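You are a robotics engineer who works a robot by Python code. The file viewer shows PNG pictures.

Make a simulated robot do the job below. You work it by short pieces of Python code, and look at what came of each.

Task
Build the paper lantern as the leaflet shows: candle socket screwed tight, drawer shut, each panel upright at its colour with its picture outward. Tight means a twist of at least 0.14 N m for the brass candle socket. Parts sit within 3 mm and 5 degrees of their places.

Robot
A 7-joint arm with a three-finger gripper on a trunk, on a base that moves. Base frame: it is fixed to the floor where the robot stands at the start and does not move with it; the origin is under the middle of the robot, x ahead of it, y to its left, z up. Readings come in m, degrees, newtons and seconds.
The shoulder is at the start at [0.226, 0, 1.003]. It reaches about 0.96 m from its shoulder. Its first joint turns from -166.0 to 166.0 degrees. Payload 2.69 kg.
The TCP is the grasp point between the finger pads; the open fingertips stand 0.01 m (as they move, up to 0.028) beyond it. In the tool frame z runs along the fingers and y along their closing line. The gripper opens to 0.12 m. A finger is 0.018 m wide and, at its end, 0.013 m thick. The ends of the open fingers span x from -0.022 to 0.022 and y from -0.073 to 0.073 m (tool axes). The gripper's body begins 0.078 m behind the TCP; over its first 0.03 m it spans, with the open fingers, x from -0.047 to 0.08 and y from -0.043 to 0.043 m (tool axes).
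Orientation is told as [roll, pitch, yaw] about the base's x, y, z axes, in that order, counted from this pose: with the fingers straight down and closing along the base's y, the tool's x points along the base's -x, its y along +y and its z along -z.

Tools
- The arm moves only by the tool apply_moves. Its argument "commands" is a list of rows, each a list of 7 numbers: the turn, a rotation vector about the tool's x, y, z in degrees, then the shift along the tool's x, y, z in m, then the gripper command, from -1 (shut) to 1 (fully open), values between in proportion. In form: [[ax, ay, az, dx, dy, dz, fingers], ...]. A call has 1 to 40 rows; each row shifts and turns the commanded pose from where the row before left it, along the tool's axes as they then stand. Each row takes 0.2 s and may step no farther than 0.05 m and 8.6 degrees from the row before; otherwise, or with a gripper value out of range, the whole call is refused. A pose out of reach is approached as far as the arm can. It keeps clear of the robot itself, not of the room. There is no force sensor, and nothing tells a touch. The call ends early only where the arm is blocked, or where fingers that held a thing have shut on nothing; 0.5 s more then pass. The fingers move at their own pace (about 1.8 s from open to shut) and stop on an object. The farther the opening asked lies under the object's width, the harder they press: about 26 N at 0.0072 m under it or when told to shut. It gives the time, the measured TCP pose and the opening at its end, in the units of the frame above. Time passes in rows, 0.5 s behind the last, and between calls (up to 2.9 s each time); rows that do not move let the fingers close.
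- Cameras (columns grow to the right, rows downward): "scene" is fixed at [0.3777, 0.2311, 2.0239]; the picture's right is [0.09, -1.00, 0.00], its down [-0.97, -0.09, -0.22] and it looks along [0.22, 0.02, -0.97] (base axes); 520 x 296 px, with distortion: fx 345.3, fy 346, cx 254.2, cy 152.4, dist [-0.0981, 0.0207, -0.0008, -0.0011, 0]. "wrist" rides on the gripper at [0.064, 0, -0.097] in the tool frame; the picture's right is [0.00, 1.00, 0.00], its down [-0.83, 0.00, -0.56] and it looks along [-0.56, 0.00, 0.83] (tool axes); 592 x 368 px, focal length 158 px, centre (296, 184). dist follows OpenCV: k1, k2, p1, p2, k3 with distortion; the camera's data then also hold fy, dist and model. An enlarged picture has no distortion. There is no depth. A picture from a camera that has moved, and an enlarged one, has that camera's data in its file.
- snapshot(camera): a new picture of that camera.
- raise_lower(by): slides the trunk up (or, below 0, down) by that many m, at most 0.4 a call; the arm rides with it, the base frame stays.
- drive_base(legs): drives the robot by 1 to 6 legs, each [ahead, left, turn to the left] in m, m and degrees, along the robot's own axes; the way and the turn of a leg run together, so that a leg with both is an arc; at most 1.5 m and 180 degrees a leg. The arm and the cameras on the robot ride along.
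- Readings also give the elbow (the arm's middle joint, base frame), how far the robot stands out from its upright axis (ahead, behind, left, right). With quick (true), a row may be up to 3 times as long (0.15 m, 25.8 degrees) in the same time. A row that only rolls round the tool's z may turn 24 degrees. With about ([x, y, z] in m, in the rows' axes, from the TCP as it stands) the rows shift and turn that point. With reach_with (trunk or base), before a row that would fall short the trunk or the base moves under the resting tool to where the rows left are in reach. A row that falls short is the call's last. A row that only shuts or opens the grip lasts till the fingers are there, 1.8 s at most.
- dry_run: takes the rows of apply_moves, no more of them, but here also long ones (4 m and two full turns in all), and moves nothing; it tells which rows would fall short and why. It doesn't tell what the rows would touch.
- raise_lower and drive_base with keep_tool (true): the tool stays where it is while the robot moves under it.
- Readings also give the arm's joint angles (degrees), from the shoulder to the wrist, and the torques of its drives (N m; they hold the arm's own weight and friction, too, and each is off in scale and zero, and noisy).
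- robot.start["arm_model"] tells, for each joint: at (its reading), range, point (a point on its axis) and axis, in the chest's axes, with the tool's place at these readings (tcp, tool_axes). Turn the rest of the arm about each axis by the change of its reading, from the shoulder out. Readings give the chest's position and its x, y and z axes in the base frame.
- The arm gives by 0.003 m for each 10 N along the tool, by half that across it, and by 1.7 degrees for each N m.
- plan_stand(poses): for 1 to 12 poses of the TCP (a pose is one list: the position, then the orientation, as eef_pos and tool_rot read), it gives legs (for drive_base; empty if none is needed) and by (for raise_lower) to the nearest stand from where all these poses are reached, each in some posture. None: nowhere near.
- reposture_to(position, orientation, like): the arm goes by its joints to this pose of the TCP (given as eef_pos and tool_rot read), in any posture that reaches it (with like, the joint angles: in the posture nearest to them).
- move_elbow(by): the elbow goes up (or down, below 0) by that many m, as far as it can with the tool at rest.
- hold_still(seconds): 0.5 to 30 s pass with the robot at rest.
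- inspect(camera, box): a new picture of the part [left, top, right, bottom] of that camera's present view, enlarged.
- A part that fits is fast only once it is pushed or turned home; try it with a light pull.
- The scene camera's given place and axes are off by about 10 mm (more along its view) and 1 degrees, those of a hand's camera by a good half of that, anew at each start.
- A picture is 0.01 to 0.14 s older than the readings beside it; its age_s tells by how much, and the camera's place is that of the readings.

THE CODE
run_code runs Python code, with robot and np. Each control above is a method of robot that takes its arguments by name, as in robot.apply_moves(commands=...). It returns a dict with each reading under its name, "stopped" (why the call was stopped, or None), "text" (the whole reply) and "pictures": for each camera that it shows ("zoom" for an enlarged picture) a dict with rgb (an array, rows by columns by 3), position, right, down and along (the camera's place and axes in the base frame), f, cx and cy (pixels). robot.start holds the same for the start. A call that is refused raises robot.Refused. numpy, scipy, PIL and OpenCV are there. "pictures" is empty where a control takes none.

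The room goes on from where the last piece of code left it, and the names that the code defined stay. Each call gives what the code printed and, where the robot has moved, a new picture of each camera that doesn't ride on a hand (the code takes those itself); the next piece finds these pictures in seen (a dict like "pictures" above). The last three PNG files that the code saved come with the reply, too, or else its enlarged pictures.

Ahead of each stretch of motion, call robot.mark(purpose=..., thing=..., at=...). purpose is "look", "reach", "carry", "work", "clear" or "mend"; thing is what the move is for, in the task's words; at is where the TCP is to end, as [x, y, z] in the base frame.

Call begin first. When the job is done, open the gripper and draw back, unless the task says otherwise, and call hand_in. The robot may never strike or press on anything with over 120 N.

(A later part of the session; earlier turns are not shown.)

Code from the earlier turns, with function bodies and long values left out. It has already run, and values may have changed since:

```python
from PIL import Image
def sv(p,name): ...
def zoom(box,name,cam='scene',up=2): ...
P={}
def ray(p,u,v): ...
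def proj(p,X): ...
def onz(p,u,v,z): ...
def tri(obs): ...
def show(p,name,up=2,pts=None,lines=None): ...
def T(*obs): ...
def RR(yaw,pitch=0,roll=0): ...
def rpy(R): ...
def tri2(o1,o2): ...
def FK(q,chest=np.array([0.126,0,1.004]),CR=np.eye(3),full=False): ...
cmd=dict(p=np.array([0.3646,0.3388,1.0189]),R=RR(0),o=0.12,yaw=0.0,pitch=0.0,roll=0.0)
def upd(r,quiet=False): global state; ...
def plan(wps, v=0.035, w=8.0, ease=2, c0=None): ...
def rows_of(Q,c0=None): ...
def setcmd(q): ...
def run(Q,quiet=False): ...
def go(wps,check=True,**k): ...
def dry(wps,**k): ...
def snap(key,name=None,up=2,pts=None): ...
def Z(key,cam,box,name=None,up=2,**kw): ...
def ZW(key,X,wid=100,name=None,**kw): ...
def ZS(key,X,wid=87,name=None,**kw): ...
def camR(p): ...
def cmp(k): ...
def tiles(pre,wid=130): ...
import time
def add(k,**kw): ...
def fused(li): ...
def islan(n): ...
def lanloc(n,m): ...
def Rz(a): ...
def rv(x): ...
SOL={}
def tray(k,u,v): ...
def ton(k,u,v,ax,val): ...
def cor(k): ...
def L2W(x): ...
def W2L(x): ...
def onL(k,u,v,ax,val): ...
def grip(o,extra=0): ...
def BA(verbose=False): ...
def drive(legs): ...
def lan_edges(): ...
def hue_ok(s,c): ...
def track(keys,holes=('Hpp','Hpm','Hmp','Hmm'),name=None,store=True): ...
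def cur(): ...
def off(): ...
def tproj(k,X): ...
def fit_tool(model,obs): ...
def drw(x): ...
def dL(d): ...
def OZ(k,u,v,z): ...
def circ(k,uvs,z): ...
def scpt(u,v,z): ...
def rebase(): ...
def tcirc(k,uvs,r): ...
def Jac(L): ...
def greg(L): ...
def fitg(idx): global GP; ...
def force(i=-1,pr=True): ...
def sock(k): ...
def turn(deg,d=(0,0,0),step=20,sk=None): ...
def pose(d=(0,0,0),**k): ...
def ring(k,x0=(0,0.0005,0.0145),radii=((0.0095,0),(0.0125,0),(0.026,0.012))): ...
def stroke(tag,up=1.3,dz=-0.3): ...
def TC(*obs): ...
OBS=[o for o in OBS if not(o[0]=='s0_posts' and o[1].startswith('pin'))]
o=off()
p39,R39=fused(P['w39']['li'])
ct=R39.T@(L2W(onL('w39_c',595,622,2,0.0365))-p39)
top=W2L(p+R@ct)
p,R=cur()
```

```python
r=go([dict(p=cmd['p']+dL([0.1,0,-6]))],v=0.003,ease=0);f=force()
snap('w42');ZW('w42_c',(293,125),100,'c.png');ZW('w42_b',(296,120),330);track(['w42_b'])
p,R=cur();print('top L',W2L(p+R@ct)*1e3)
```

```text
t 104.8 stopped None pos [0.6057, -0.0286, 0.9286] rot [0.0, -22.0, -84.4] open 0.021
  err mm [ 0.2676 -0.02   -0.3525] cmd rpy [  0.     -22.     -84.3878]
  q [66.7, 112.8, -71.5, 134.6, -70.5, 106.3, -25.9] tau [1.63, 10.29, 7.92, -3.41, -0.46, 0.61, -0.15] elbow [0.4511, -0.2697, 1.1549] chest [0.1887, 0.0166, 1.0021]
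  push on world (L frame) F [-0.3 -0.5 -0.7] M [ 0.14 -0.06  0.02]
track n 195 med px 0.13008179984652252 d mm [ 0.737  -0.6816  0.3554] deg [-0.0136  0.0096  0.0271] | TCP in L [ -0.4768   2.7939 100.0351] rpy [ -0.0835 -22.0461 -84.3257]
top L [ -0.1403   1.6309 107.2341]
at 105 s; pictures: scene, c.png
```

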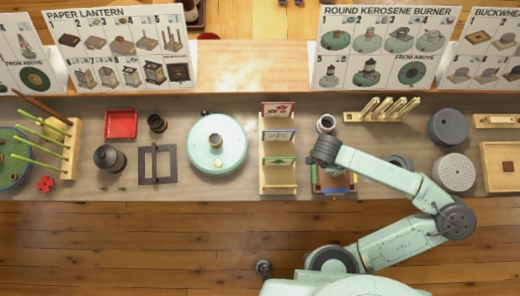

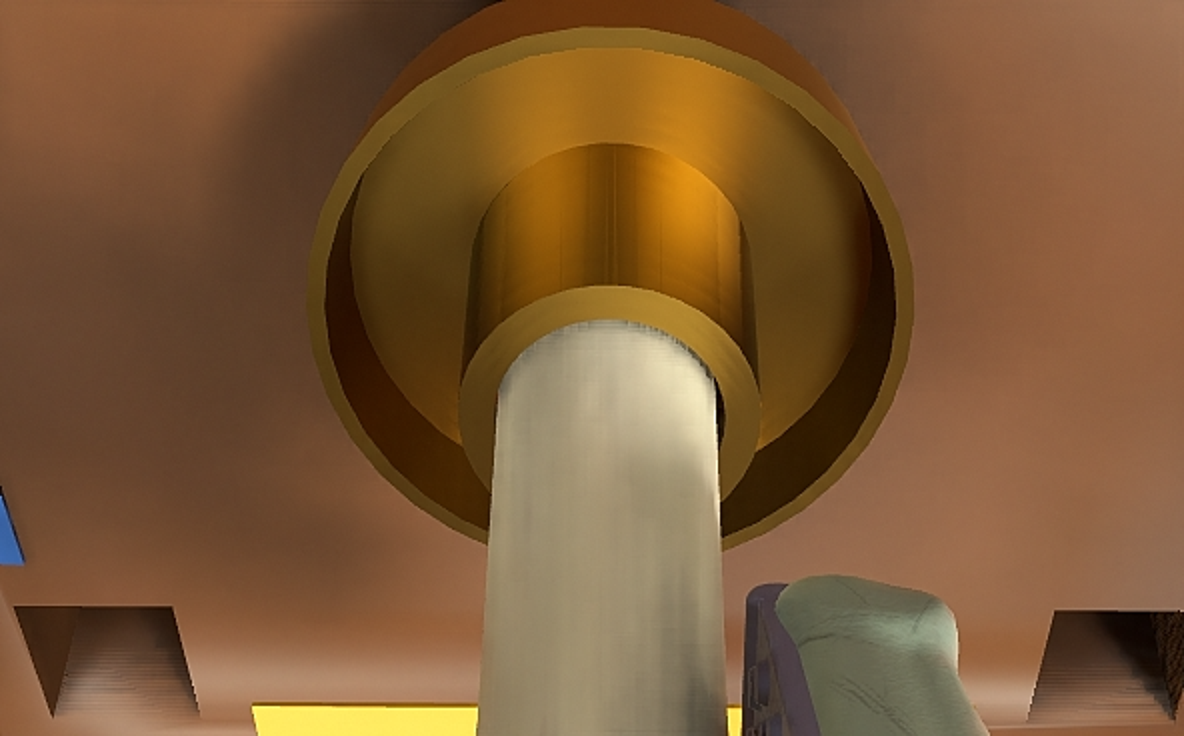

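```python
robot.mark(purpose='work',thing='candle',at=list(cmd['p']+dL([0,0,-17])))
r=go([dict(p=cmd['p']+dL([0.2,-0.5,-17.5]))],v=0.006,ease=1);f=force()
snap('w43');ZW('w43_c',(293,150),200,'c.png');ZW('w43_b',(296,120),330);track(['w43_b'])
p,R=cur();print('top L',W2L(p+R@ct)*1e3)
```

```text
t 106.0 stopped None pos [0.6061, -0.0293, 0.9131] rot [0.0, -22.3, -84.4] open 0.021
  err mm [ 0.4198 -0.2419  1.6475] cmd rpy [  0.     -22.     -84.3878]
  q [66.2, 112.1, -73.9, 135.7, -72.6, 105.2, -24.9] tau [1.8, 8.7, 6.01, -2.08, 0.03, -0.39, -0.19] elbow [0.4519, -0.2716, 1.1494] chest [0.1884, 0.0165, 1.0024]
  push on world (L frame) F [-0.8 -0.7 -9. ] M [ 0.55 -0.12  0.09]
track n 182 med px 0.12062055515146236 d mm [ 0.4513 -0.1876  0.3788] deg [-0.0095 -0.0144  0.0107] | TCP in L [-0.5596  2.3559 85.0457] rpy [  0.0469 -22.3758 -84.3965]
top L [-0.2387  1.2342 92.252 ]
at 106 s; pictures: scene, c.png
```

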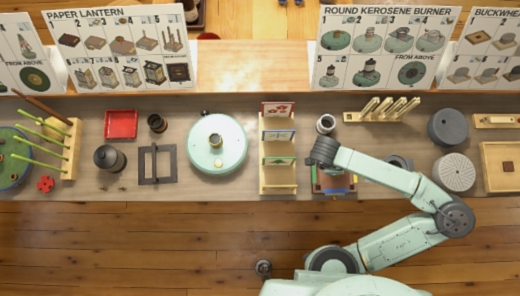

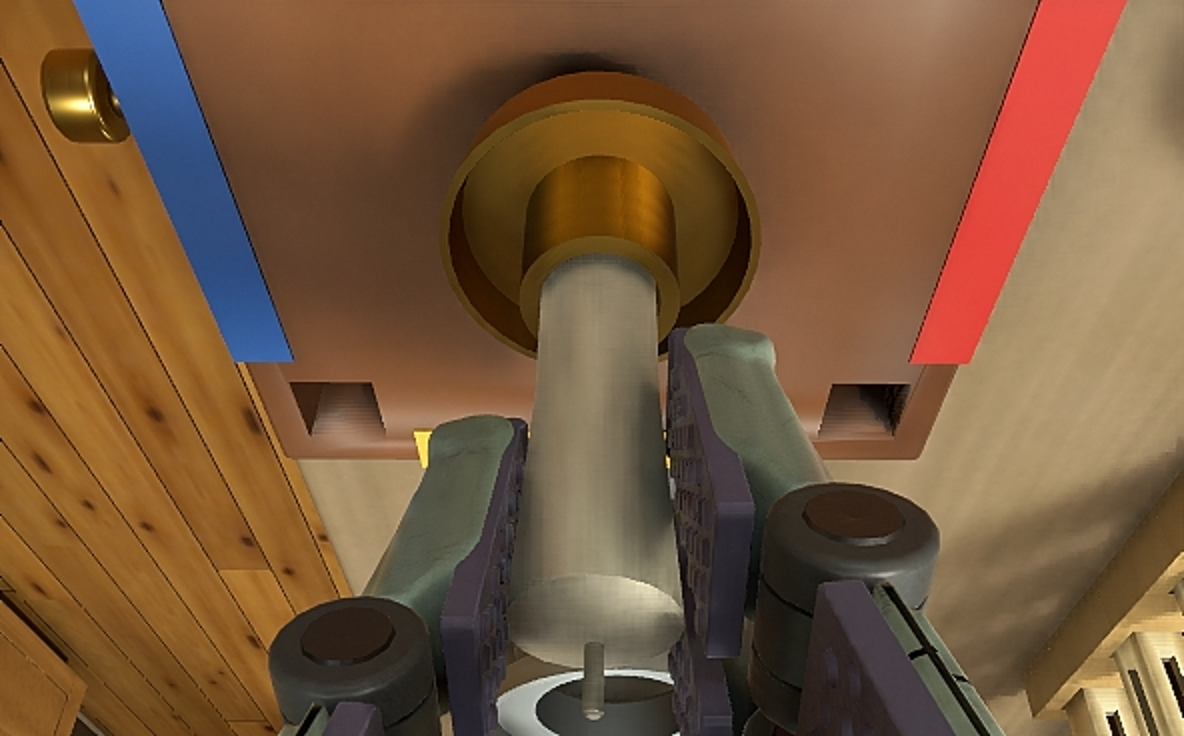

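```python
def cchk(k):
    f=force();snap(k);ZW(k+'_c',(293,150),200,'c.png');ZW(k+'_b',(296,120),330);track([k+'_b']);p,R=cur();print('top L',W2L(p+R@ct)*1e3)
r=go([dict(p=cmd['p']+dL([0,0,-3]))],v=0.002,ease=0);cchk('w44')
```

```text
t 106.5 stopped None pos [0.6059, -0.0292, 0.9131] rot [0.2, -22.4, -84.4] open 0.021
  err mm [ 0.2198 -0.1419  4.6475] cmd rpy [  0.     -22.     -84.3878]
  q [66.2, 112.1, -73.9, 135.8, -72.7, 105.2, -24.8] tau [0.78, 8.19, 3.49, -0.94, 0.24, -1.13, -0.12] elbow [0.4519, -0.2716, 1.1494] chest [0.1877, 0.0161, 1.0033]
  push on world (L frame) F [  1.    2.5 -18.4] M [-0.22  0.15 -0.1 ]
track n 182 med px 0.16863888821948525 d mm [ 0.6241 -0.0189  0.05  ] deg [ 0.0149 -0.0068  0.0012] | TCP in L [-0.7245  2.4644 84.9839] rpy [  0.2011 -22.422  -84.4444]
top L [-0.4213  1.3485 92.1918]
at 107 s; pictures: scene, c.png
```

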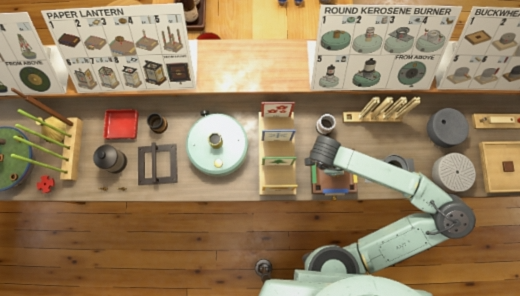

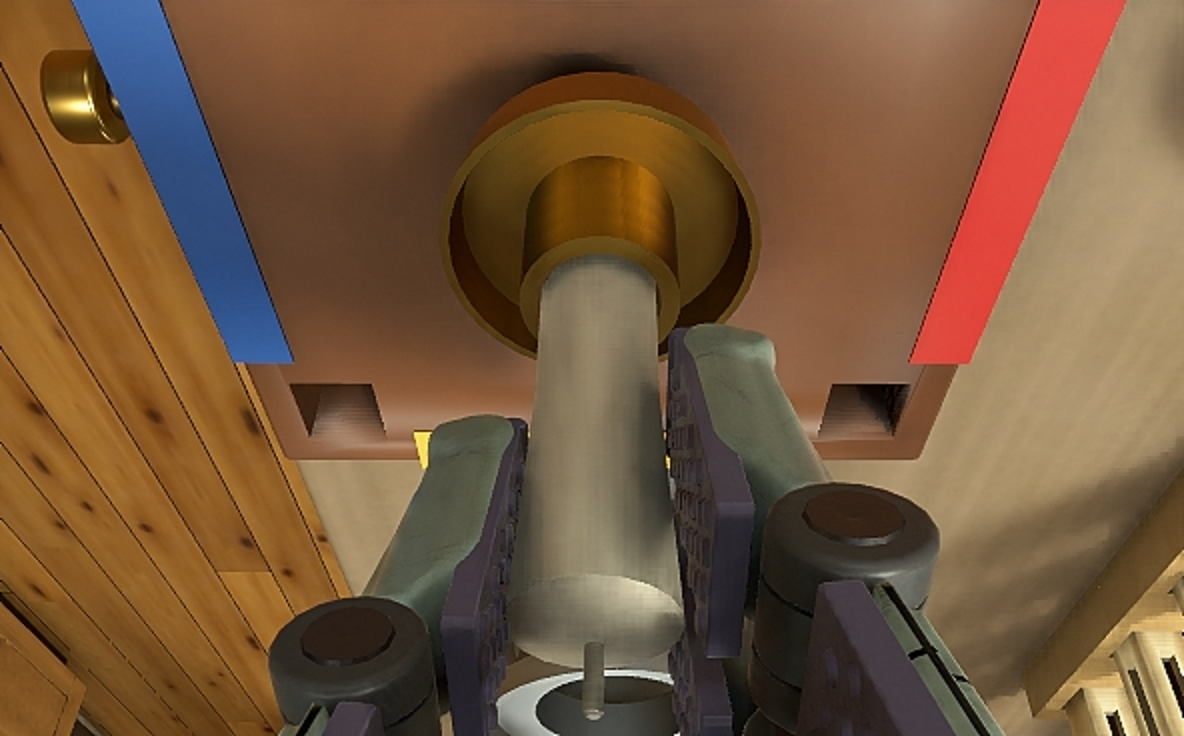

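```python
r=go([dict(p=cmd['p']+dL([0,0,6.5]))],v=0.003,ease=0);cchk('w45')
```

```text
t 107.3 stopped None pos [0.606, -0.0292, 0.9133] rot [0.0, -22.2, -84.4] open 0.021
  err mm [ 0.3198 -0.1419 -1.6525] cmd rpy [  0.     -22.     -84.3878]
  q [66.4, 112.1, -73.7, 135.7, -72.4, 105.2, -25.0] tau [1.86, 10.1, 8.01, -3.52, -0.23, 0.47, -0.21] elbow [0.4547, -0.2736, 1.1484] chest [0.1886, 0.0174, 1.003]
  push on world (L frame) F [-0. -1. -0.] M [0.53 0.15 0.  ]
track n 183 med px 0.15883227829253366 d mm [ 0.6549 -0.37   -0.1777] deg [ 0.009  -0.0039  0.0442] | TCP in L [-0.4366  2.4263 85.1435] rpy [ -0.0214 -22.2197 -84.336 ]
top L [-0.1071  1.2851 92.3464]
at 107 s; pictures: scene, c.png
```

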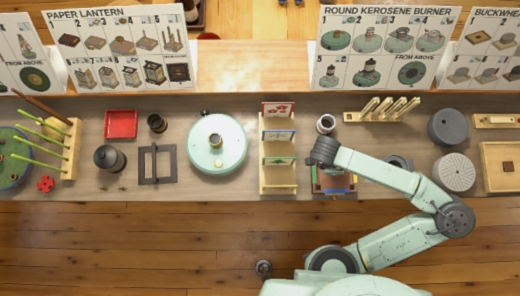

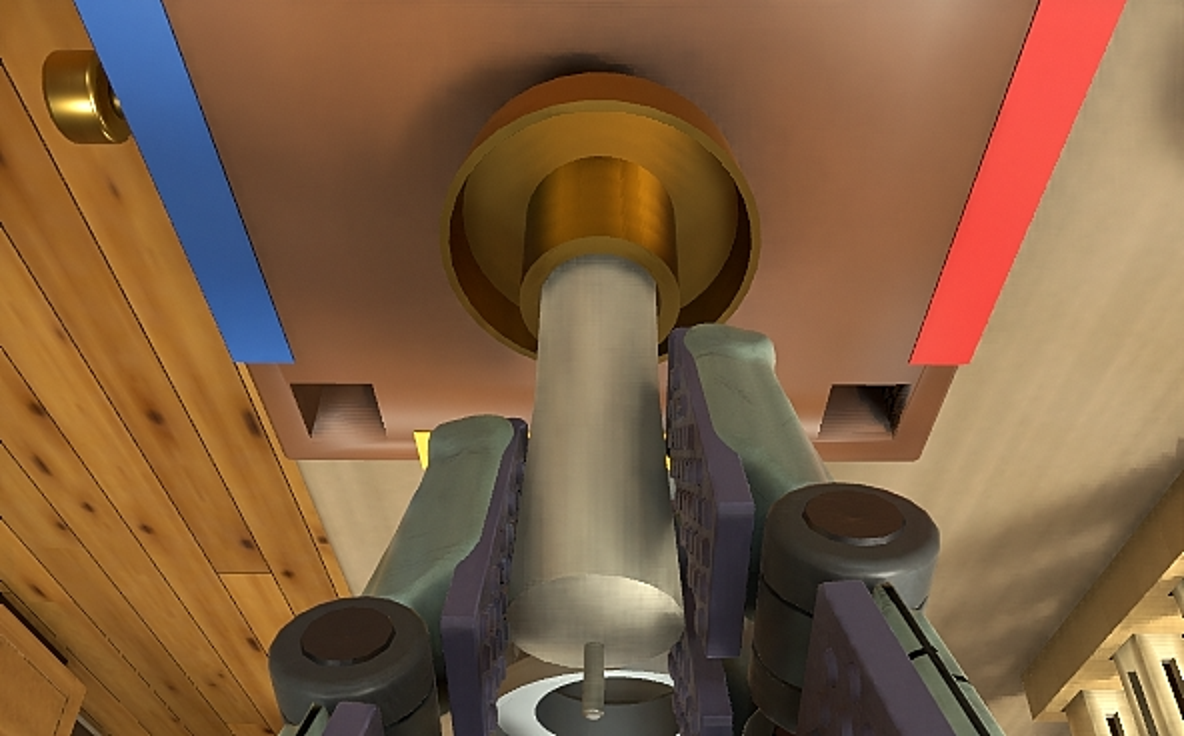

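```python
r=go([dict(p=cmd['p']+dL([0,0,1.2]))],v=0.003,ease=0);cchk('w46')
```

```text
t 107.8 stopped None pos [0.6062, -0.029, 0.916] rot [-0.1, -21.9, -84.3] open 0.021
  err mm [ 0.5198  0.0581 -0.1525] cmd rpy [  0.     -22.     -84.3878]
  q [66.5, 112.1, -73.4, 135.6, -72.1, 105.3, -25.2] tau [1.66, 11.18, 7.91, -3.58, -0.33, 0.71, -0.17] elbow [0.4539, -0.2739, 1.1465] chest [0.1885, 0.0174, 1.0032]
  push on world (L frame) F [ 0.4 -0.1  0.7] M [ 0.1   0.24 -0.08]
track n 182 med px 0.1632290027425651 d mm [ 0.8371 -0.7259 -0.6591] deg [-0.0092 -0.0616  0.0068] | TCP in L [-0.4996  2.4419 87.0162] rpy [ -0.0481 -22.0238 -84.3138]
top L [-0.1668  1.2762 94.2149]
at 108 s; pictures: scene, c.png
```

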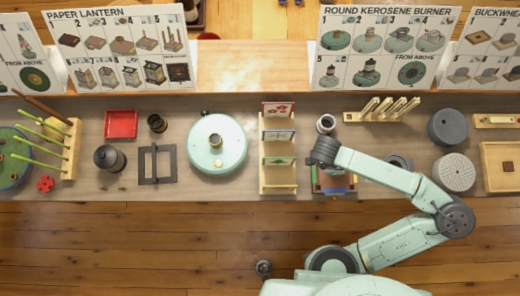

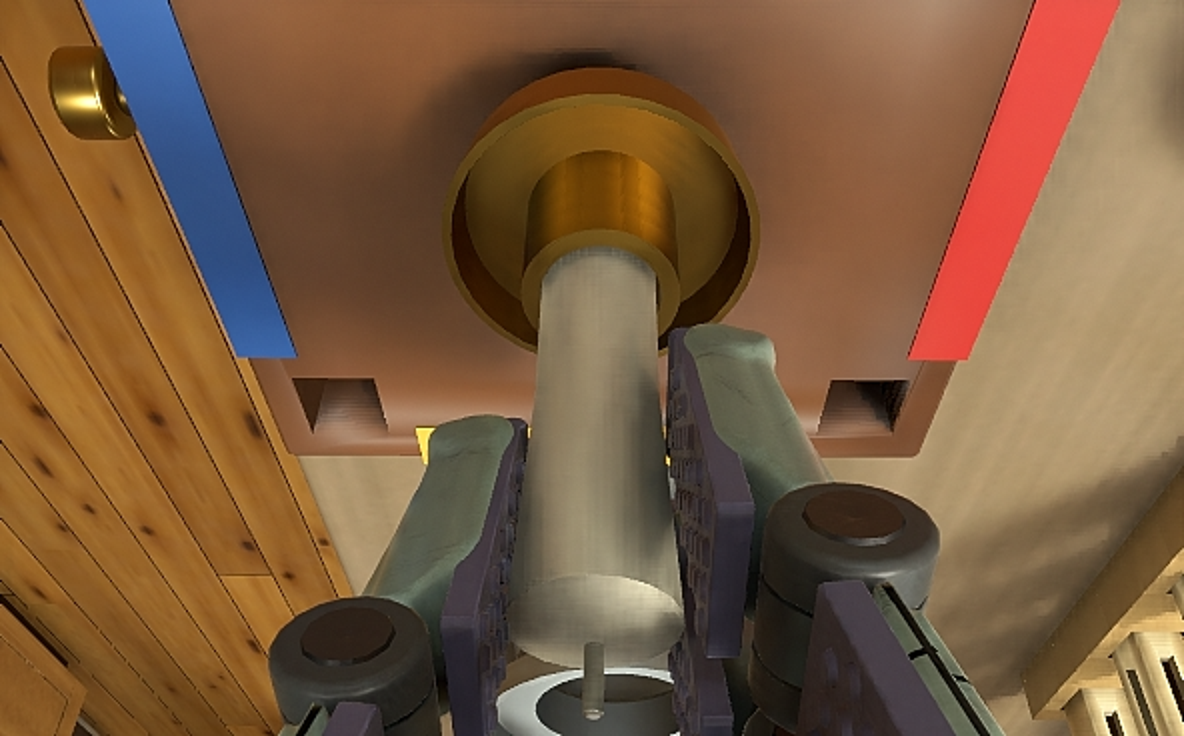

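```python
print('floor below tube top',ton('w22_s',577,415,0,-0.0097)*1e3-[0,0,16.2],ton('w23_s',580,427,0,-0.00975)*1e3-[0,0,13.6],'dish floor',ton('w22_s',577,246,0,0.0123)*1e3-[0,0,16.2])
def enh(p,name,g=0.5,up=2):
    a=(255*(p['rgb']/255.)**g).astype(np.uint8);Image.fromarray(a).resize((a.shape[1]*up,a.shape[0]*up),Image.BICUBIC).save(name)
enh(ZS('s46_h',L2W([0.205,-0.073,-0.025]),30),'a.png',0.7)
enh(ZW('w46_h',L2W([0.205,-0.073,-0.025]),50),'b.png',0.7)
```

```text
floor below tube top [-9.7     0.2952 20.1765] [-9.75    0.6838 19.9109] dish floor [12.3     0.4067 19.3214]
at 108 s; pictures: a.png, b.png
```

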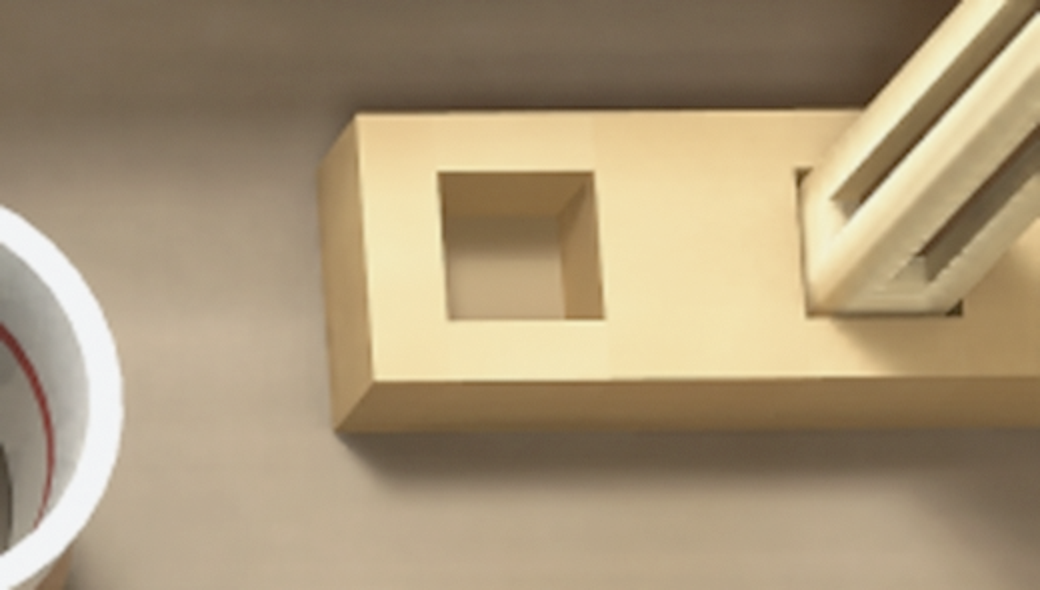

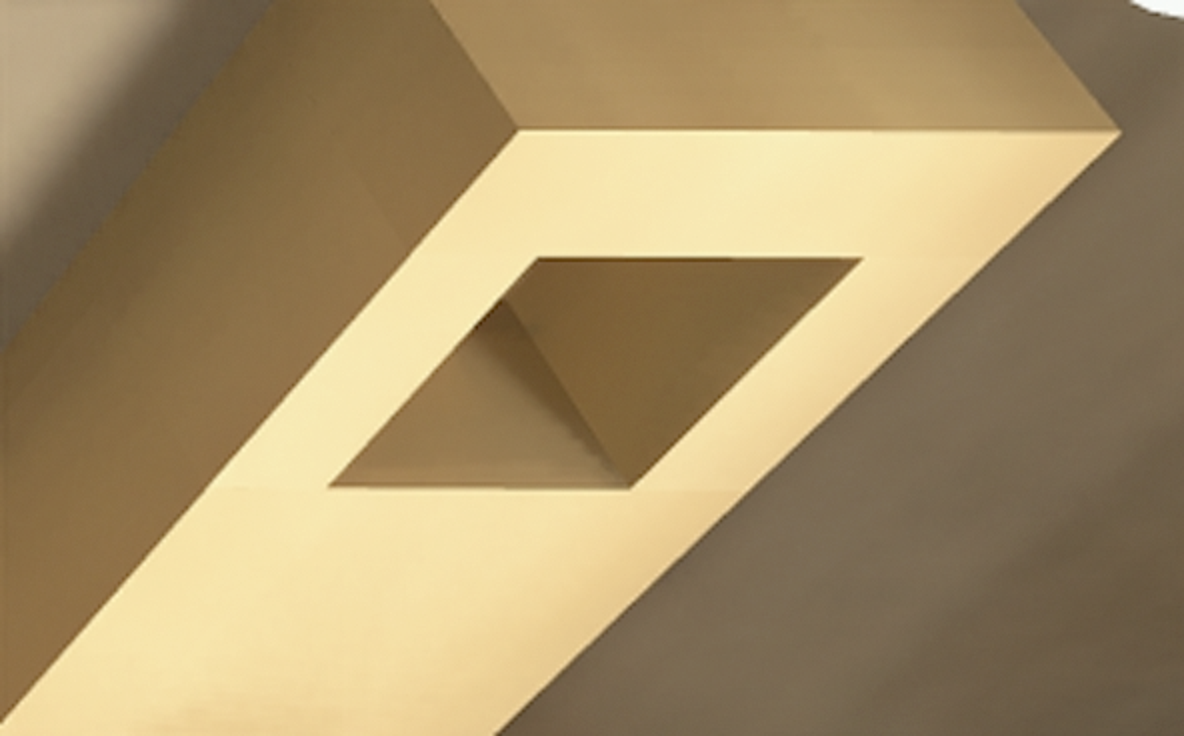

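```python
p00=cmd['p'].copy()
r=go([dict(p=p00+dL([0,0,15])),dict(p=p00+dL([0,0,0.3]))],v=0.008,ease=1);cchk('w47')
for i,d in enumerate((-0.9,-0.7,-0.7,-4.5)):
    r=go([dict(p=cmd['p']+dL([0,0,d]))],v=0.003,ease=0);cchk(f'w48{i}')
```

```text
t 109.1 stopped None pos [0.6063, -0.029, 0.9163] rot [-0.1, -22.1, -84.4] open 0.021
  err mm [ 0.6198  0.0581 -0.1525] cmd rpy [  0.     -22.     -84.3878]
  q [66.5, 112.2, -73.4, 135.5, -72.1, 105.3, -25.2] tau [1.6, 10.36, 8.13, -3.09, -0.41, 0.57, -0.16] elbow [0.452, -0.273, 1.1493] chest [0.1886, 0.0174, 1.0032]
  push on world (L frame) F [-0.8 -0.3 -0.4] M [ 0.19 -0.15  0.07]
track n 183 med px 0.1670297402636459 d mm [ 0.6405 -0.7084 -0.7082] deg [ 0.0018 -0.018   0.0511] | TCP in L [-0.4394  2.3799 87.3254] rpy [ -0.0771 -22.1243 -84.3287]
top L [-0.1036  1.2267 94.526 ]
t 109.7 stopped None pos [0.6057, -0.029, 0.9147] rot [-0.1, -22.0, -84.3] open 0.021
  err mm [ 0.0198  0.0581 -0.8525] cmd rpy [  0.     -22.     -84.3878]
  q [66.5, 112.1, -73.5, 135.6, -72.2, 105.2, -25.1] tau [1.39, 10.43, 7.76, -3.2, -0.46, 0.54, -0.13] elbow [0.4495, -0.2728, 1.1497] chest [0.1886, 0.0174, 1.0032]
  push on world (L frame) F [ 0.3  0.3 -1.3] M [-0.01  0.04 -0.04]
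track n 182 med px 0.1695247014608954 d mm [ 0.7622 -0.9229 -0.2654] deg [ 0.0015 -0.017   0.0466] | TCP in L [-0.5243  2.38   86.0085] rpy [ -0.0671 -22.0578 -84.2997]
top L [-0.1891  1.2186 93.2078]
t 110.0 stopped None pos [0.6057, -0.029, 0.9146] rot [-0.1, -22.0, -84.2] open 0.021
  err mm [ 0.0198  0.0581 -0.2525] cmd rpy [  0.     -22.     -84.3878]
  q [66.5, 112.1, -73.5, 135.6, -72.2, 105.2, -25.1] tau [1.57, 10.73, 7.99, -3.35, -0.37, 0.66, -0.17] elbow [0.4495, -0.2728, 1.1497] chest [0.1886, 0.0174, 1.0032]
  push on world (L frame) F [-0.  -0.1  0.1] M [ 0.11  0.09 -0.02]
track n 183 med px 0.16626515969252498 d mm [ 0.7257 -0.9046 -0.2706] deg [ 0.0008 -0.0263  0.0245] | TCP in L [-0.5587  2.4049 85.9654] rpy [ -0.058  -22.0567 -84.2914]
top L [-0.2243  1.2434 93.1648]
t 110.4 stopped None pos [0.6062, -0.029, 0.9141] rot [-0.1, -22.0, -84.4] open 0.021
  err mm [ 0.5198  0.0581 -0.0525] cmd rpy [  0.     -22.     -84.3878]
  q [66.4, 112.1, -73.7, 135.7, -72.4, 105.1, -25.1] tau [1.06, 10.96, 8.03, -3.44, -0.27, 0.61, -0.15] elbow [0.4495, -0.2728, 1.1497] chest [0.1886, 0.0174, 1.0033]
  push on world (L frame) F [0.6 1.5 0.5] M [-0.12  0.3  -0.13]
track n 182 med px 0.160817867381357 d mm [ 0.7291 -0.6638 -0.4213] deg [ 0.0045 -0.0275  0.0106] | TCP in L [-0.6348  2.3737 85.1508] rpy [ -0.0539 -22.0682 -84.3217]
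top L [-0.3014  1.2136 92.3504]
t 111.0 stopped None pos [0.606, -0.0287, 0.9139] rot [0.0, -22.1, -84.4] open 0.021
  err mm [0.3198 0.3581 4.2475] cmd rpy [  0.     -22.     -84.3878]
  q [66.3, 112.1, -73.9, 135.8, -72.5, 105.1, -24.9] tau [0.86, 9.15, 4.82, -1.62, -0.04, -0.49, -0.12] elbow [0.4529, -0.2731, 1.1498] chest [0.1898, 0.016, 1.0029]
  push on world (L frame) F [  0.9   2.1 -12.8] M [-0.32  0.14 -0.09]
track n 183 med px 0.17040236579625165 d mm [ 0.127  -0.3104 -0.013 ] deg [ 0.0248 -0.0338  0.0079] | TCP in L [-0.6422  2.5481 84.9656] rpy [  0.0053 -22.183  -84.3474]
top L [-0.3159  1.4023 92.1678]
at 111 s; pictures: scene, c.png
```

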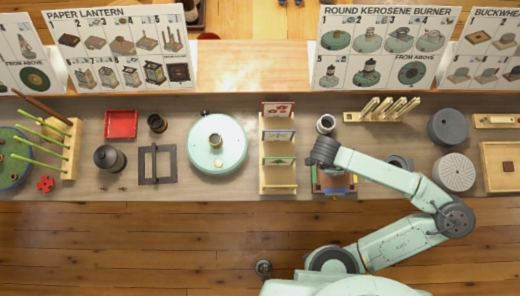

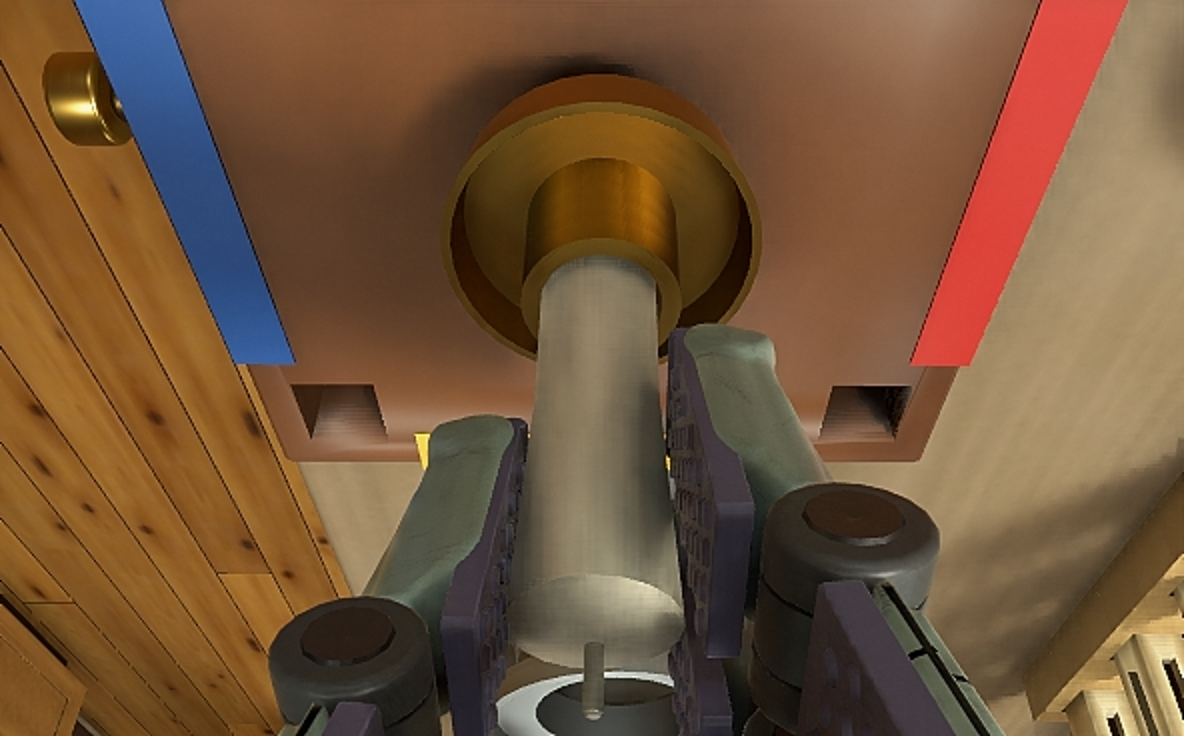

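```python
add('w25_posts',p1FR=(854,472),p1FL=(951,483),p1BL=(955,527),p2FR=(597,440),p2FL=(702,451),p2BL=(713,499),p3FR=(329,406),p3FL=(437,418),p3BL=(458,466),p4FR=(48,371),p4FL=(160,382),p4BL=(192,433))
add('s0_posts',p1FL=(423,187),p1FR=(487,184),p1BL=(419,126),p2FL=(586,184),p2FR=(650,182),p2BL=(582,124),p3FL=(751,183),p3FR=(814,180),p3BL=(745,122),p4FL=(916,182),p4FR=(979,178),p4BL=(908,121))
add('w40_posts',p1BL=(885,632),p1FR=(730,648),p2BL=(710,669),p2FR=(587,683),p3BL=(583,699),rFR=(241,288))
def addlan(k):
    # lantern corners from the edge-tracked pose, as observations for the calibration
    p=cor(k)
    for n in SOL['pts']:
        if islan(n) and n[0] in 'RGBY':
            u,v=proj(p,SOL['pts'][n])
            if 0<u<592 and 0<v<368 and n[1]=='i': OBS.append((k,n,u,v))
for k in ('w24_b','w25_b','w40_b','w29_b','w30_b','w31_b'): track([k]);addlan(k)
t0=time.time();BA();print(time.time()-t0)
PC={}
for i in range(1,5):
    c={n:W2L(SOL['pts'][f'p{i}{n}'])*1e3 for n in ('FL','FR','BL')};PC[i]=(c['FR']+c['BL'])/2;print(i,c,PC[i])
print(W2L(SOL['pts']['pin1']),W2L(SOL['pts']['pin2']))
YL=np.degrees(SOL['m'][3])
robot.mark(purpose='clear',thing='candle',at=list(L2W([0,0.012,0.14])))
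run(np.array([pose((0,0,3.8)),pose((0,0,3.8),o=0.036)]))
o=np.array([-0.0008,0.0003,0.0008])
T1=L2W([PC[1][0]/1e3,PC[1][1]/1e3,PC[1][2]/1e3-0.012])
robot.mark(purpose='reach',thing='post',at=list(T1))
r=go([dict(p=L2W([0.001,0.010,0.142])+o,pitch=-18),dict(p=T1+dL([-3,52,35])+o,pitch=0,yaw=YL-90),dict(p=T1+dL([0,8,10])+o),dict(p=T1+o)],v=0.03)
snap('w50','a.png');ZW('w50_p',(293,165),250,'b.png');print(W2L(cur()[0]),rpy(cur()[1]));force()
```

```text
track n 258 med px 0.1654858381163341 d mm [ 0.0474 -0.0255  0.0298] deg [0.0062 0.0427 0.0201] | TCP in L [-56.4828 217.9341 199.1965] rpy [-0.0824 -0.0072 19.8853]
track n 155 med px 0.16276004584423354 d mm [-0.5353 -0.2924  0.2894] deg [-0.0073  0.0078  0.0317] | TCP in L [-61.7823   5.8344 199.5465] rpy [-0.1582 -0.1338 19.7693]
track n 164 med px 0.13879204070146398 d mm [ 0.75   -0.4296 -0.3411] deg [-0.0252 -0.0077  0.0087] | TCP in L [  0.461    2.3082 122.0368] rpy [  0.0173 -22.1449 -84.3475]
track n 195 med px 0.13695960595786305 d mm [ 1.0955  1.1776 -0.2354] deg [ 0.0074 -0.0281  0.0781] | TCP in L [ 0.2555  1.1201 51.4536] rpy [   0.028     0.1021 -144.6977]
track n 205 med px 0.12349974306146669 d mm [ 0.6575  0.3196 -0.3289] deg [ 0.0318 -0.0087  0.0973] | TCP in L [ 1.0617  0.1817 51.2953] rpy [  0.0407   0.1868 145.0379]
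track n 182 med px 0.15664946823233872 d mm [ 1.047   0.0931 -0.5171] deg [-0.0014 -0.0197  0.0561] | TCP in L [ 0.6117 -0.914  50.9736] rpy [ 0.0705  0.2114 72.986 ]
rms px 0.3801515688210061 bad []
he mm [ 0.3717  2.0614 -0.1838] +- [0.2117 0.1823 0.3022] deg [-0.0017 -0.0443  0.0676] +- [0.0302 0.039  0.0381]
lantern [ 0.6069 -0.0316  0.8288] +- [0.172  0.1706 0.371 ] 5.6081751178977575 [78.9066 66.1408 44.1639  0.9235 60.066   8.9319  9.2018]
view 61 [ 0.3804 -0.7045  0.6125] [-0.0017 -0.0023 -0.0011]
view 63 [ 0.7892 -0.5597 -0.0623] [-0.0122 -0.0026  0.0139]
1.2722723484039307
1 {'FL': array([ 195.8018, -109.7094,  147.3634]), 'FR': array([ 196.6786, -127.771 ,  147.2924]), 'BL': array([ 214.1201, -110.4191,  147.3271])} [ 205.3993 -119.095   147.3097]
2 {'FL': array([ 196.5039, -155.6332,  146.9201]), 'FR': array([ 196.5082, -173.9131,  147.3114]), 'BL': array([ 214.4301, -156.4965,  147.0603])} [ 205.4691 -165.2048  147.1858]
3 {'FL': array([ 196.4494, -201.947 ,  146.9945]), 'FR': array([ 197.0373, -220.2116,  147.0496]), 'BL': array([ 214.2873, -202.7194,  147.0174])} [ 205.6623 -211.4655  147.0335]
4 {'FL': array([ 196.542 , -248.4466,  146.7387]), 'FR': array([ 197.3844, -266.6146,  146.9235]), 'BL': array([ 214.5279, -248.9619,  146.8348])} [ 205.9562 -257.7882  146.8791]
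[ 0.2045 -0.1188  0.163 ] [ 0.2067 -0.1659  0.1621]
t 111.9 stopped None pos [0.6058, -0.0279, 0.9129] rot [0.0, -22.3, -84.5] open 0.0362
  err mm [ 0.1198  1.1581 -0.5525] cmd rpy [  0.     -22.     -84.3878]
  q [66.3, 112.2, -73.9, 135.9, -72.5, 105.0, -24.8] tau [1.81, 10.39, 8.02, -3.49, -0.41, 0.59, -0.16] elbow [0.4546, -0.2722, 1.1471] chest [0.1903, 0.016, 1.0025]
t 115.1 stopped None pos [0.8228, -0.1313, 0.9636] rot [-0.1, 0.0, -84.4] open 0.0362
  err mm [ 0.6331 -1.5771 -1.3364] cmd rpy [  0.       0.     -84.3918]
  q [58.6, 105.5, -77.7, 82.4, -75.7, 103.8, -68.4] tau [1.73, 18.15, 10.13, -1.15, -0.15, -0.08, -0.17] elbow [0.4967, -0.2583, 1.1065] chest [0.188, 0.0152, 1.0022]
[ 0.2052 -0.1196  0.1353] [ -0.0456   0.0621 -84.3472]
  push on world (L frame) F [-1.   0.2 -0.8] M [-0.04 -0.27  0.  ]
at 115 s; pictures: scene, a.png, b.png
```

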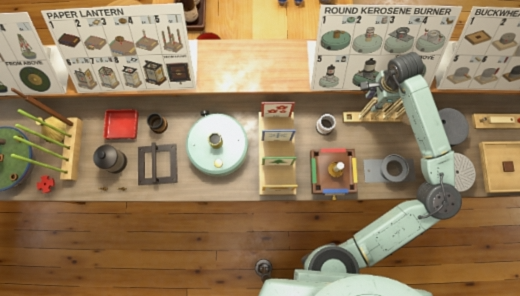

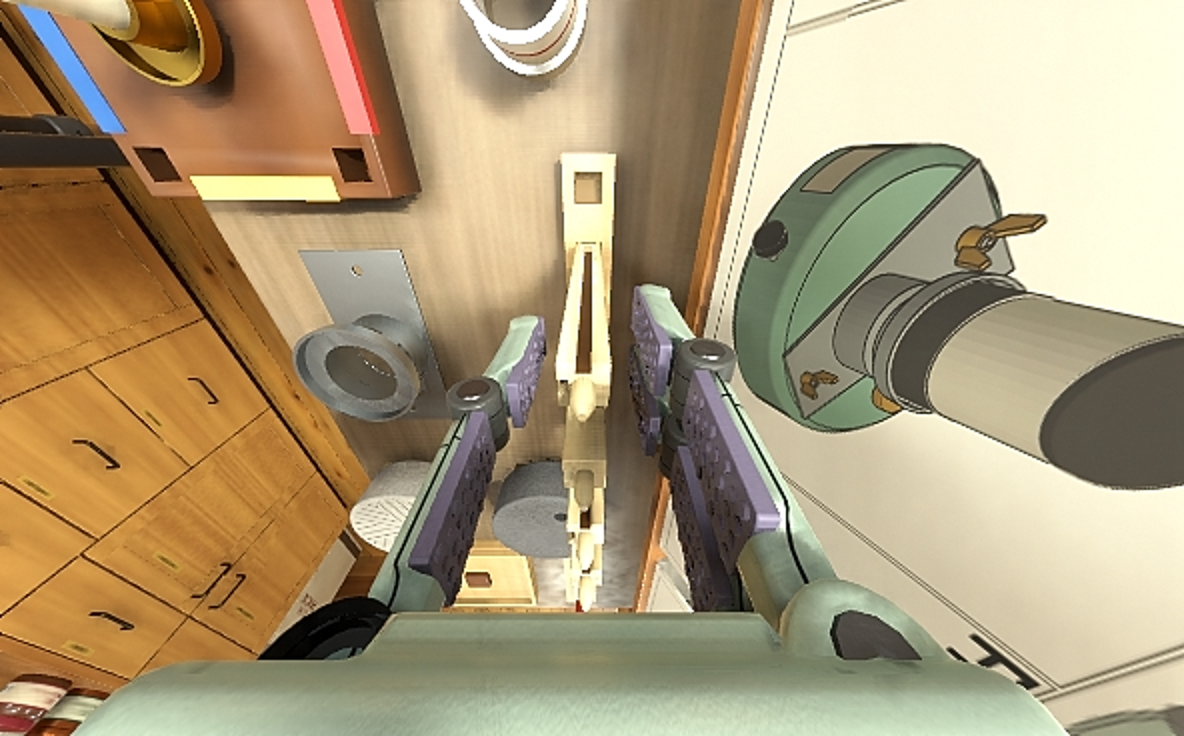

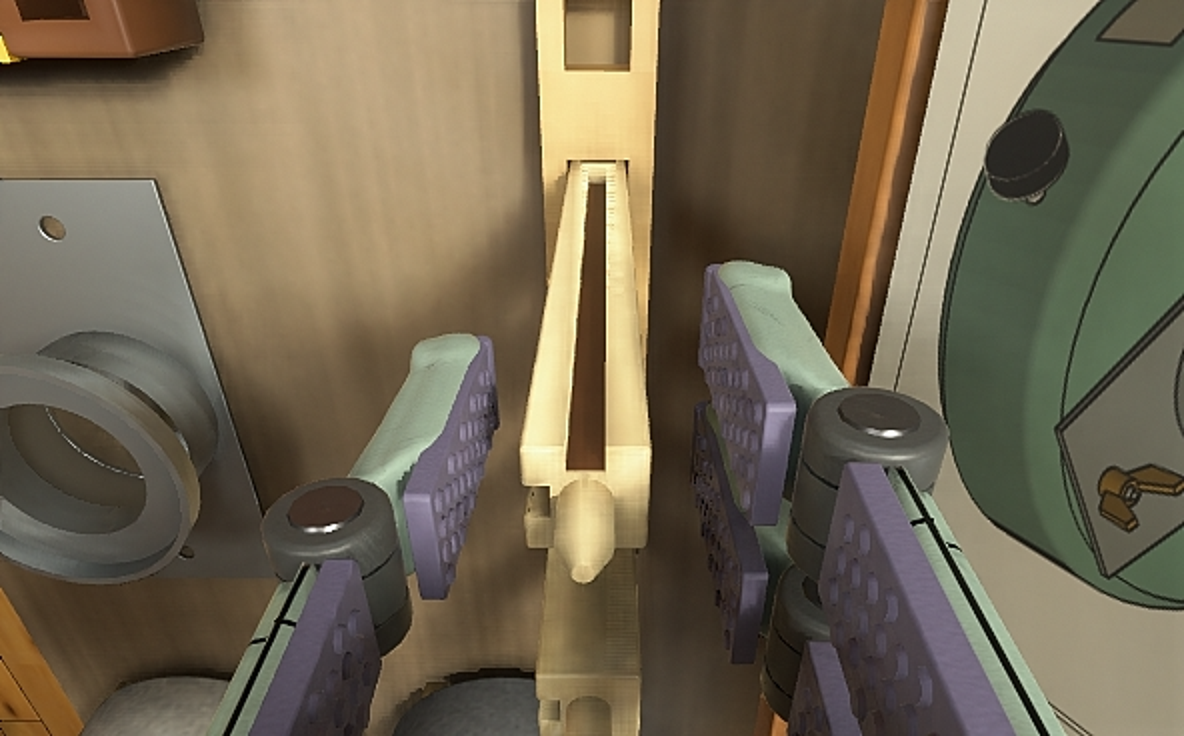

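```python
for c in [(520,447),(652,447),(526,548),(647,548),(567,447),(605,447),(567,470)]: print(ton('w50_p',*c,2,-0.012)*1e3)
ZW('w50_r',(293,110),100);ZW('w50_t',(293,245),200)
grip(0.006)
snap('w51');ZW('w51_p',(293,165),250,'a.png');print(W2L(cur()[0]),rpy(cur()[1]));force()
H=SOL['m'][8]
robot.mark(purpose='carry',thing='post',at=list(L2W([H,H,0.15])))
r=go([dict(p=cmd['p']+[0,0,0.033]),dict(p=L2W([0.185,-0.105,0.205])+o,yaw=YL-78),dict(p=L2W([0.082,0.035,0.21])+o,yaw=YL-8),dict(p=L2W([H,H,0.187])+o,yaw=YL)],v=0.03)
snap('w52','b.png');ZW('w52_p',(293,165),250);ZW('w52_b',L2W([0,0.01,0]),330);track(['w52_b'],holes=('Hpm','Hmp','Hmm'));ZW('w52_h',L2W([H,H,0]),60,'c.png')
```

```text
[  9.3769  -9.617  -12.    ]
[  9.4239   8.1869 -12.    ]
[ -8.4449  -9.8229 -12.    ]
[ -8.3976   8.1005 -12.    ]
[  9.3936  -3.2778 -12.    ]
[  9.4071   1.8476 -12.    ]
[  5.6212  -3.3777 -12.    ]
t 115.8 stopped None pos [0.8226, -0.1292, 0.9648] rot [0.0, 0.0, -84.4] open 0.0181
  err mm [ 0.4331  0.5229 -0.1364] cmd rpy [  0.       0.     -84.3918]
  q [58.6, 105.5, -77.7, 82.5, -75.7, 103.8, -68.2] tau [1.57, 18.12, 10.25, -1.23, -0.07, 0.01, -0.16] elbow [0.4984, -0.2573, 1.1043] chest [0.188, 0.0153, 1.0022]
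[ 0.2049 -0.1188  0.1359] [ -0.033    0.0273 -84.3726]
  push on world (L frame) F [-0.7  0.3 -0.4] M [-0.01 -0.09 -0.01]
t 119.5 stopped None pos [0.6595, 0.0346, 1.0162] rot [0.1, 0.1, 5.5] open 0.0181
  err mm [-0.5207  0.2221 -0.4267] cmd rpy [0.     0.     5.6082]
  q [59.7, 108.4, -60.9, 114.7, -59.9, 106.8, -121.0] tau [1.66, 11.95, 8.81, -3.79, 0.03, 0.07, -0.17] elbow [0.4881, -0.2582, 1.133] chest [0.188, 0.0153, 1.0024]
track n 244 med px 0.10223825766256087 d mm [ 0.3585  0.5838 -0.0235] deg [ 0.006  -0.0108  0.068 ] | TCP in L [ 59.191   61.4946 188.006 ] rpy [0.0037 0.096  5.519 ]
at 119 s; pictures: scene, a.png, b.png, c.png
```

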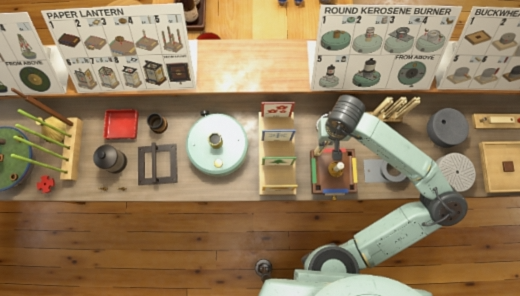

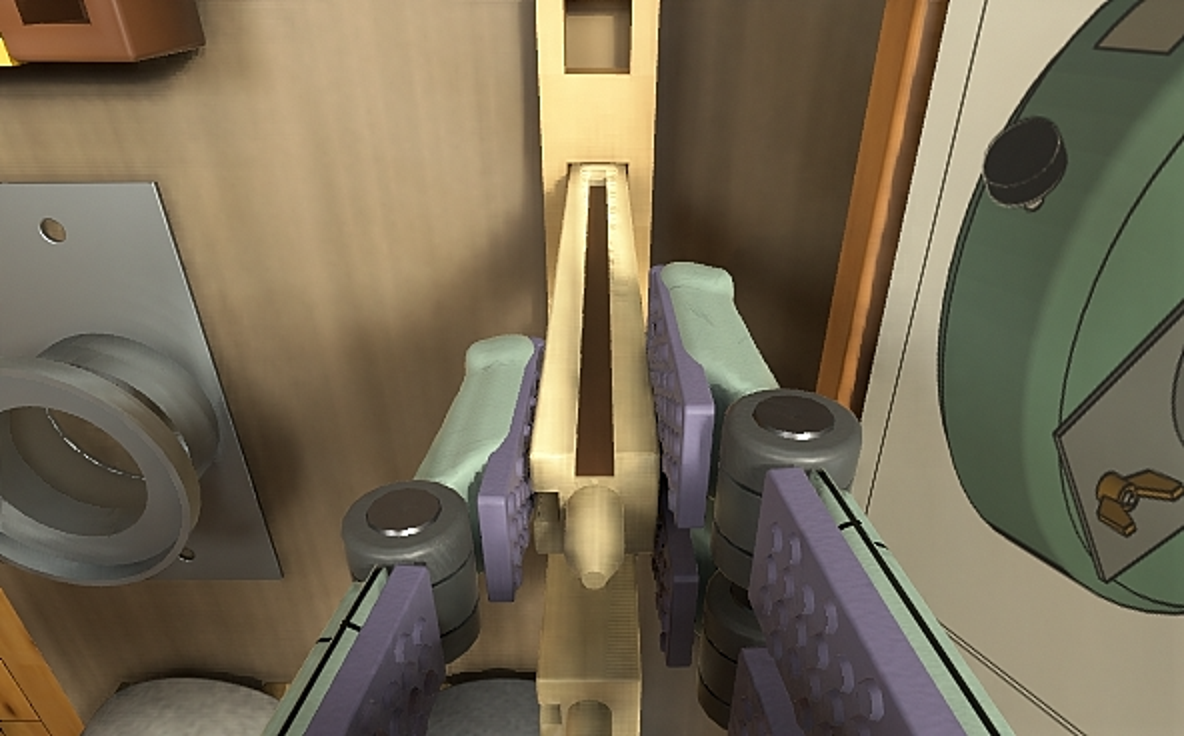

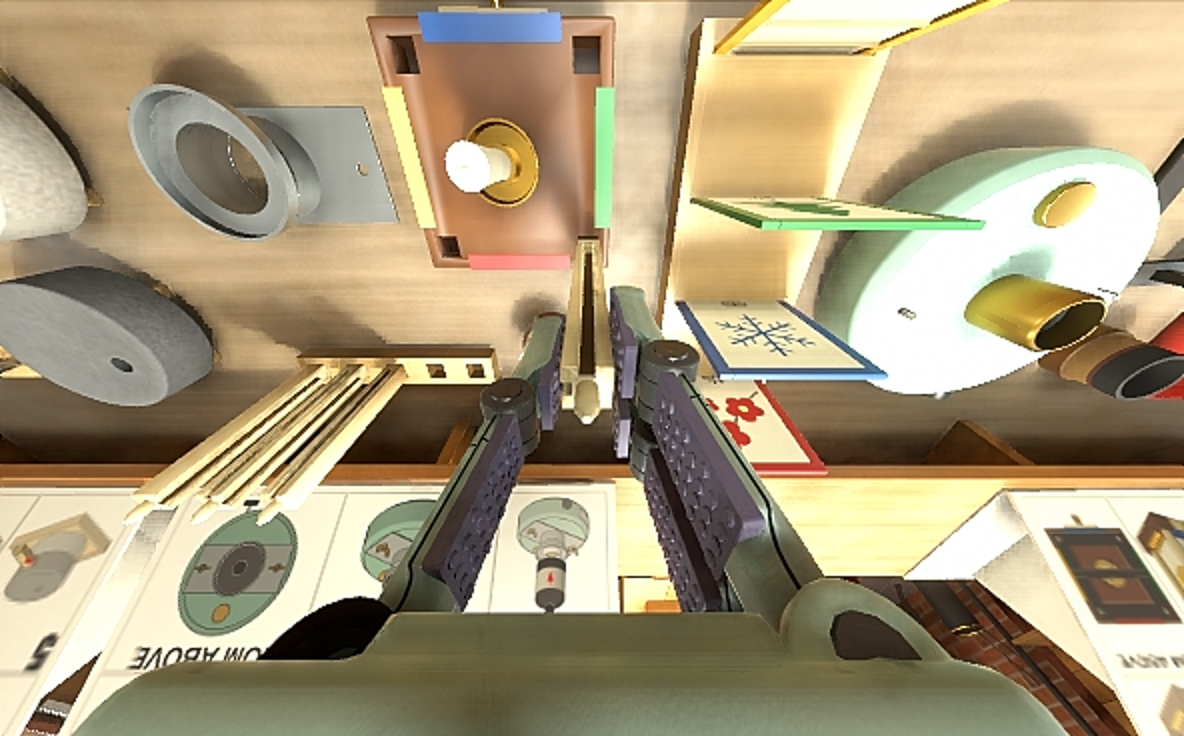

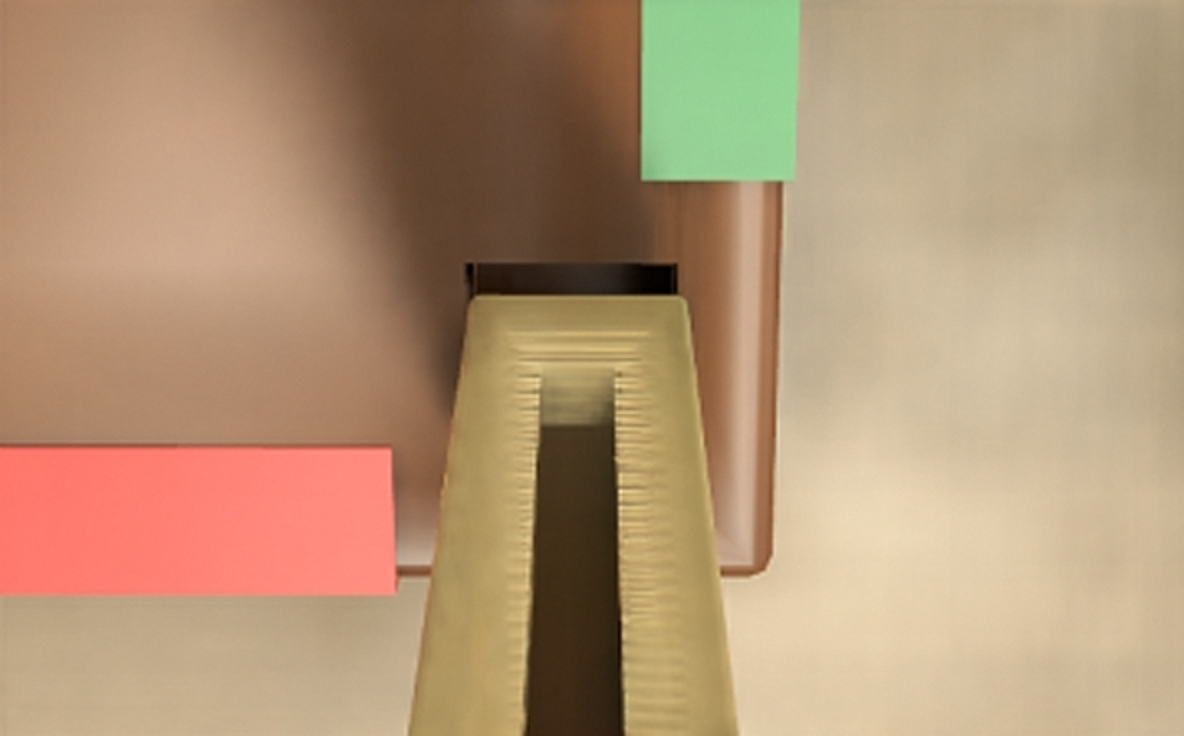

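```python
ZS('s52_h',L2W([H,H,0.012]),30,'a.png')
zoom([155,14,190,36],'b.png')
for z in (0.170,0.174,0.178):
    print(z,[ton('w52_h',*c,2,z)*1e3 for c in [(470,295),(686,295)]])
print('groove bottom',[ton('w52_h',*c,0,0.009)*1e3 for c in [(541,368),(616,368),(578,295)]])
print('hole',[onL('w52_h',*c,2,0)*1e3 for c in [(466,263),(678,264)]])
print('top',[ton('w51_p',*c,2,-0.0114)*1e3 for c in [(530,452),(661,452)]])
show(P['w52_p'],'c.png')
ZW('w52_g',(420,120),170);ZW('w52_bl',(400,195),150);ZW('w52_posts',(130,225),150)
```

```text
12.57 times; it has an f, cx and cy of its own
0.17 [array([  9.1032,  -9.4328, 170.    ]), array([  9.1495,   8.0057, 170.    ])]
0.174 [array([  8.2769,  -9.6023, 174.    ]), array([  8.3239,   8.0979, 174.    ])]
0.178 [array([  7.4506,  -9.7717, 178.    ]), array([  7.4983,   8.1901, 178.    ])]
groove bottom [array([  9.    ,  -3.2451, 145.7216]), array([  9.    ,   2.327 , 145.7866]), array([  9.    ,  -0.7195, 170.6118])]
hole [array([50.8834, 51.0389,  0.    ]), array([50.9444, 69.2146,  0.    ])]
top [array([  8.179,  -8.384, -11.4  ]), array([  8.2262,   9.4896, -11.4   ])]
at 119 s; pictures: a.png, b.png, c.png
```

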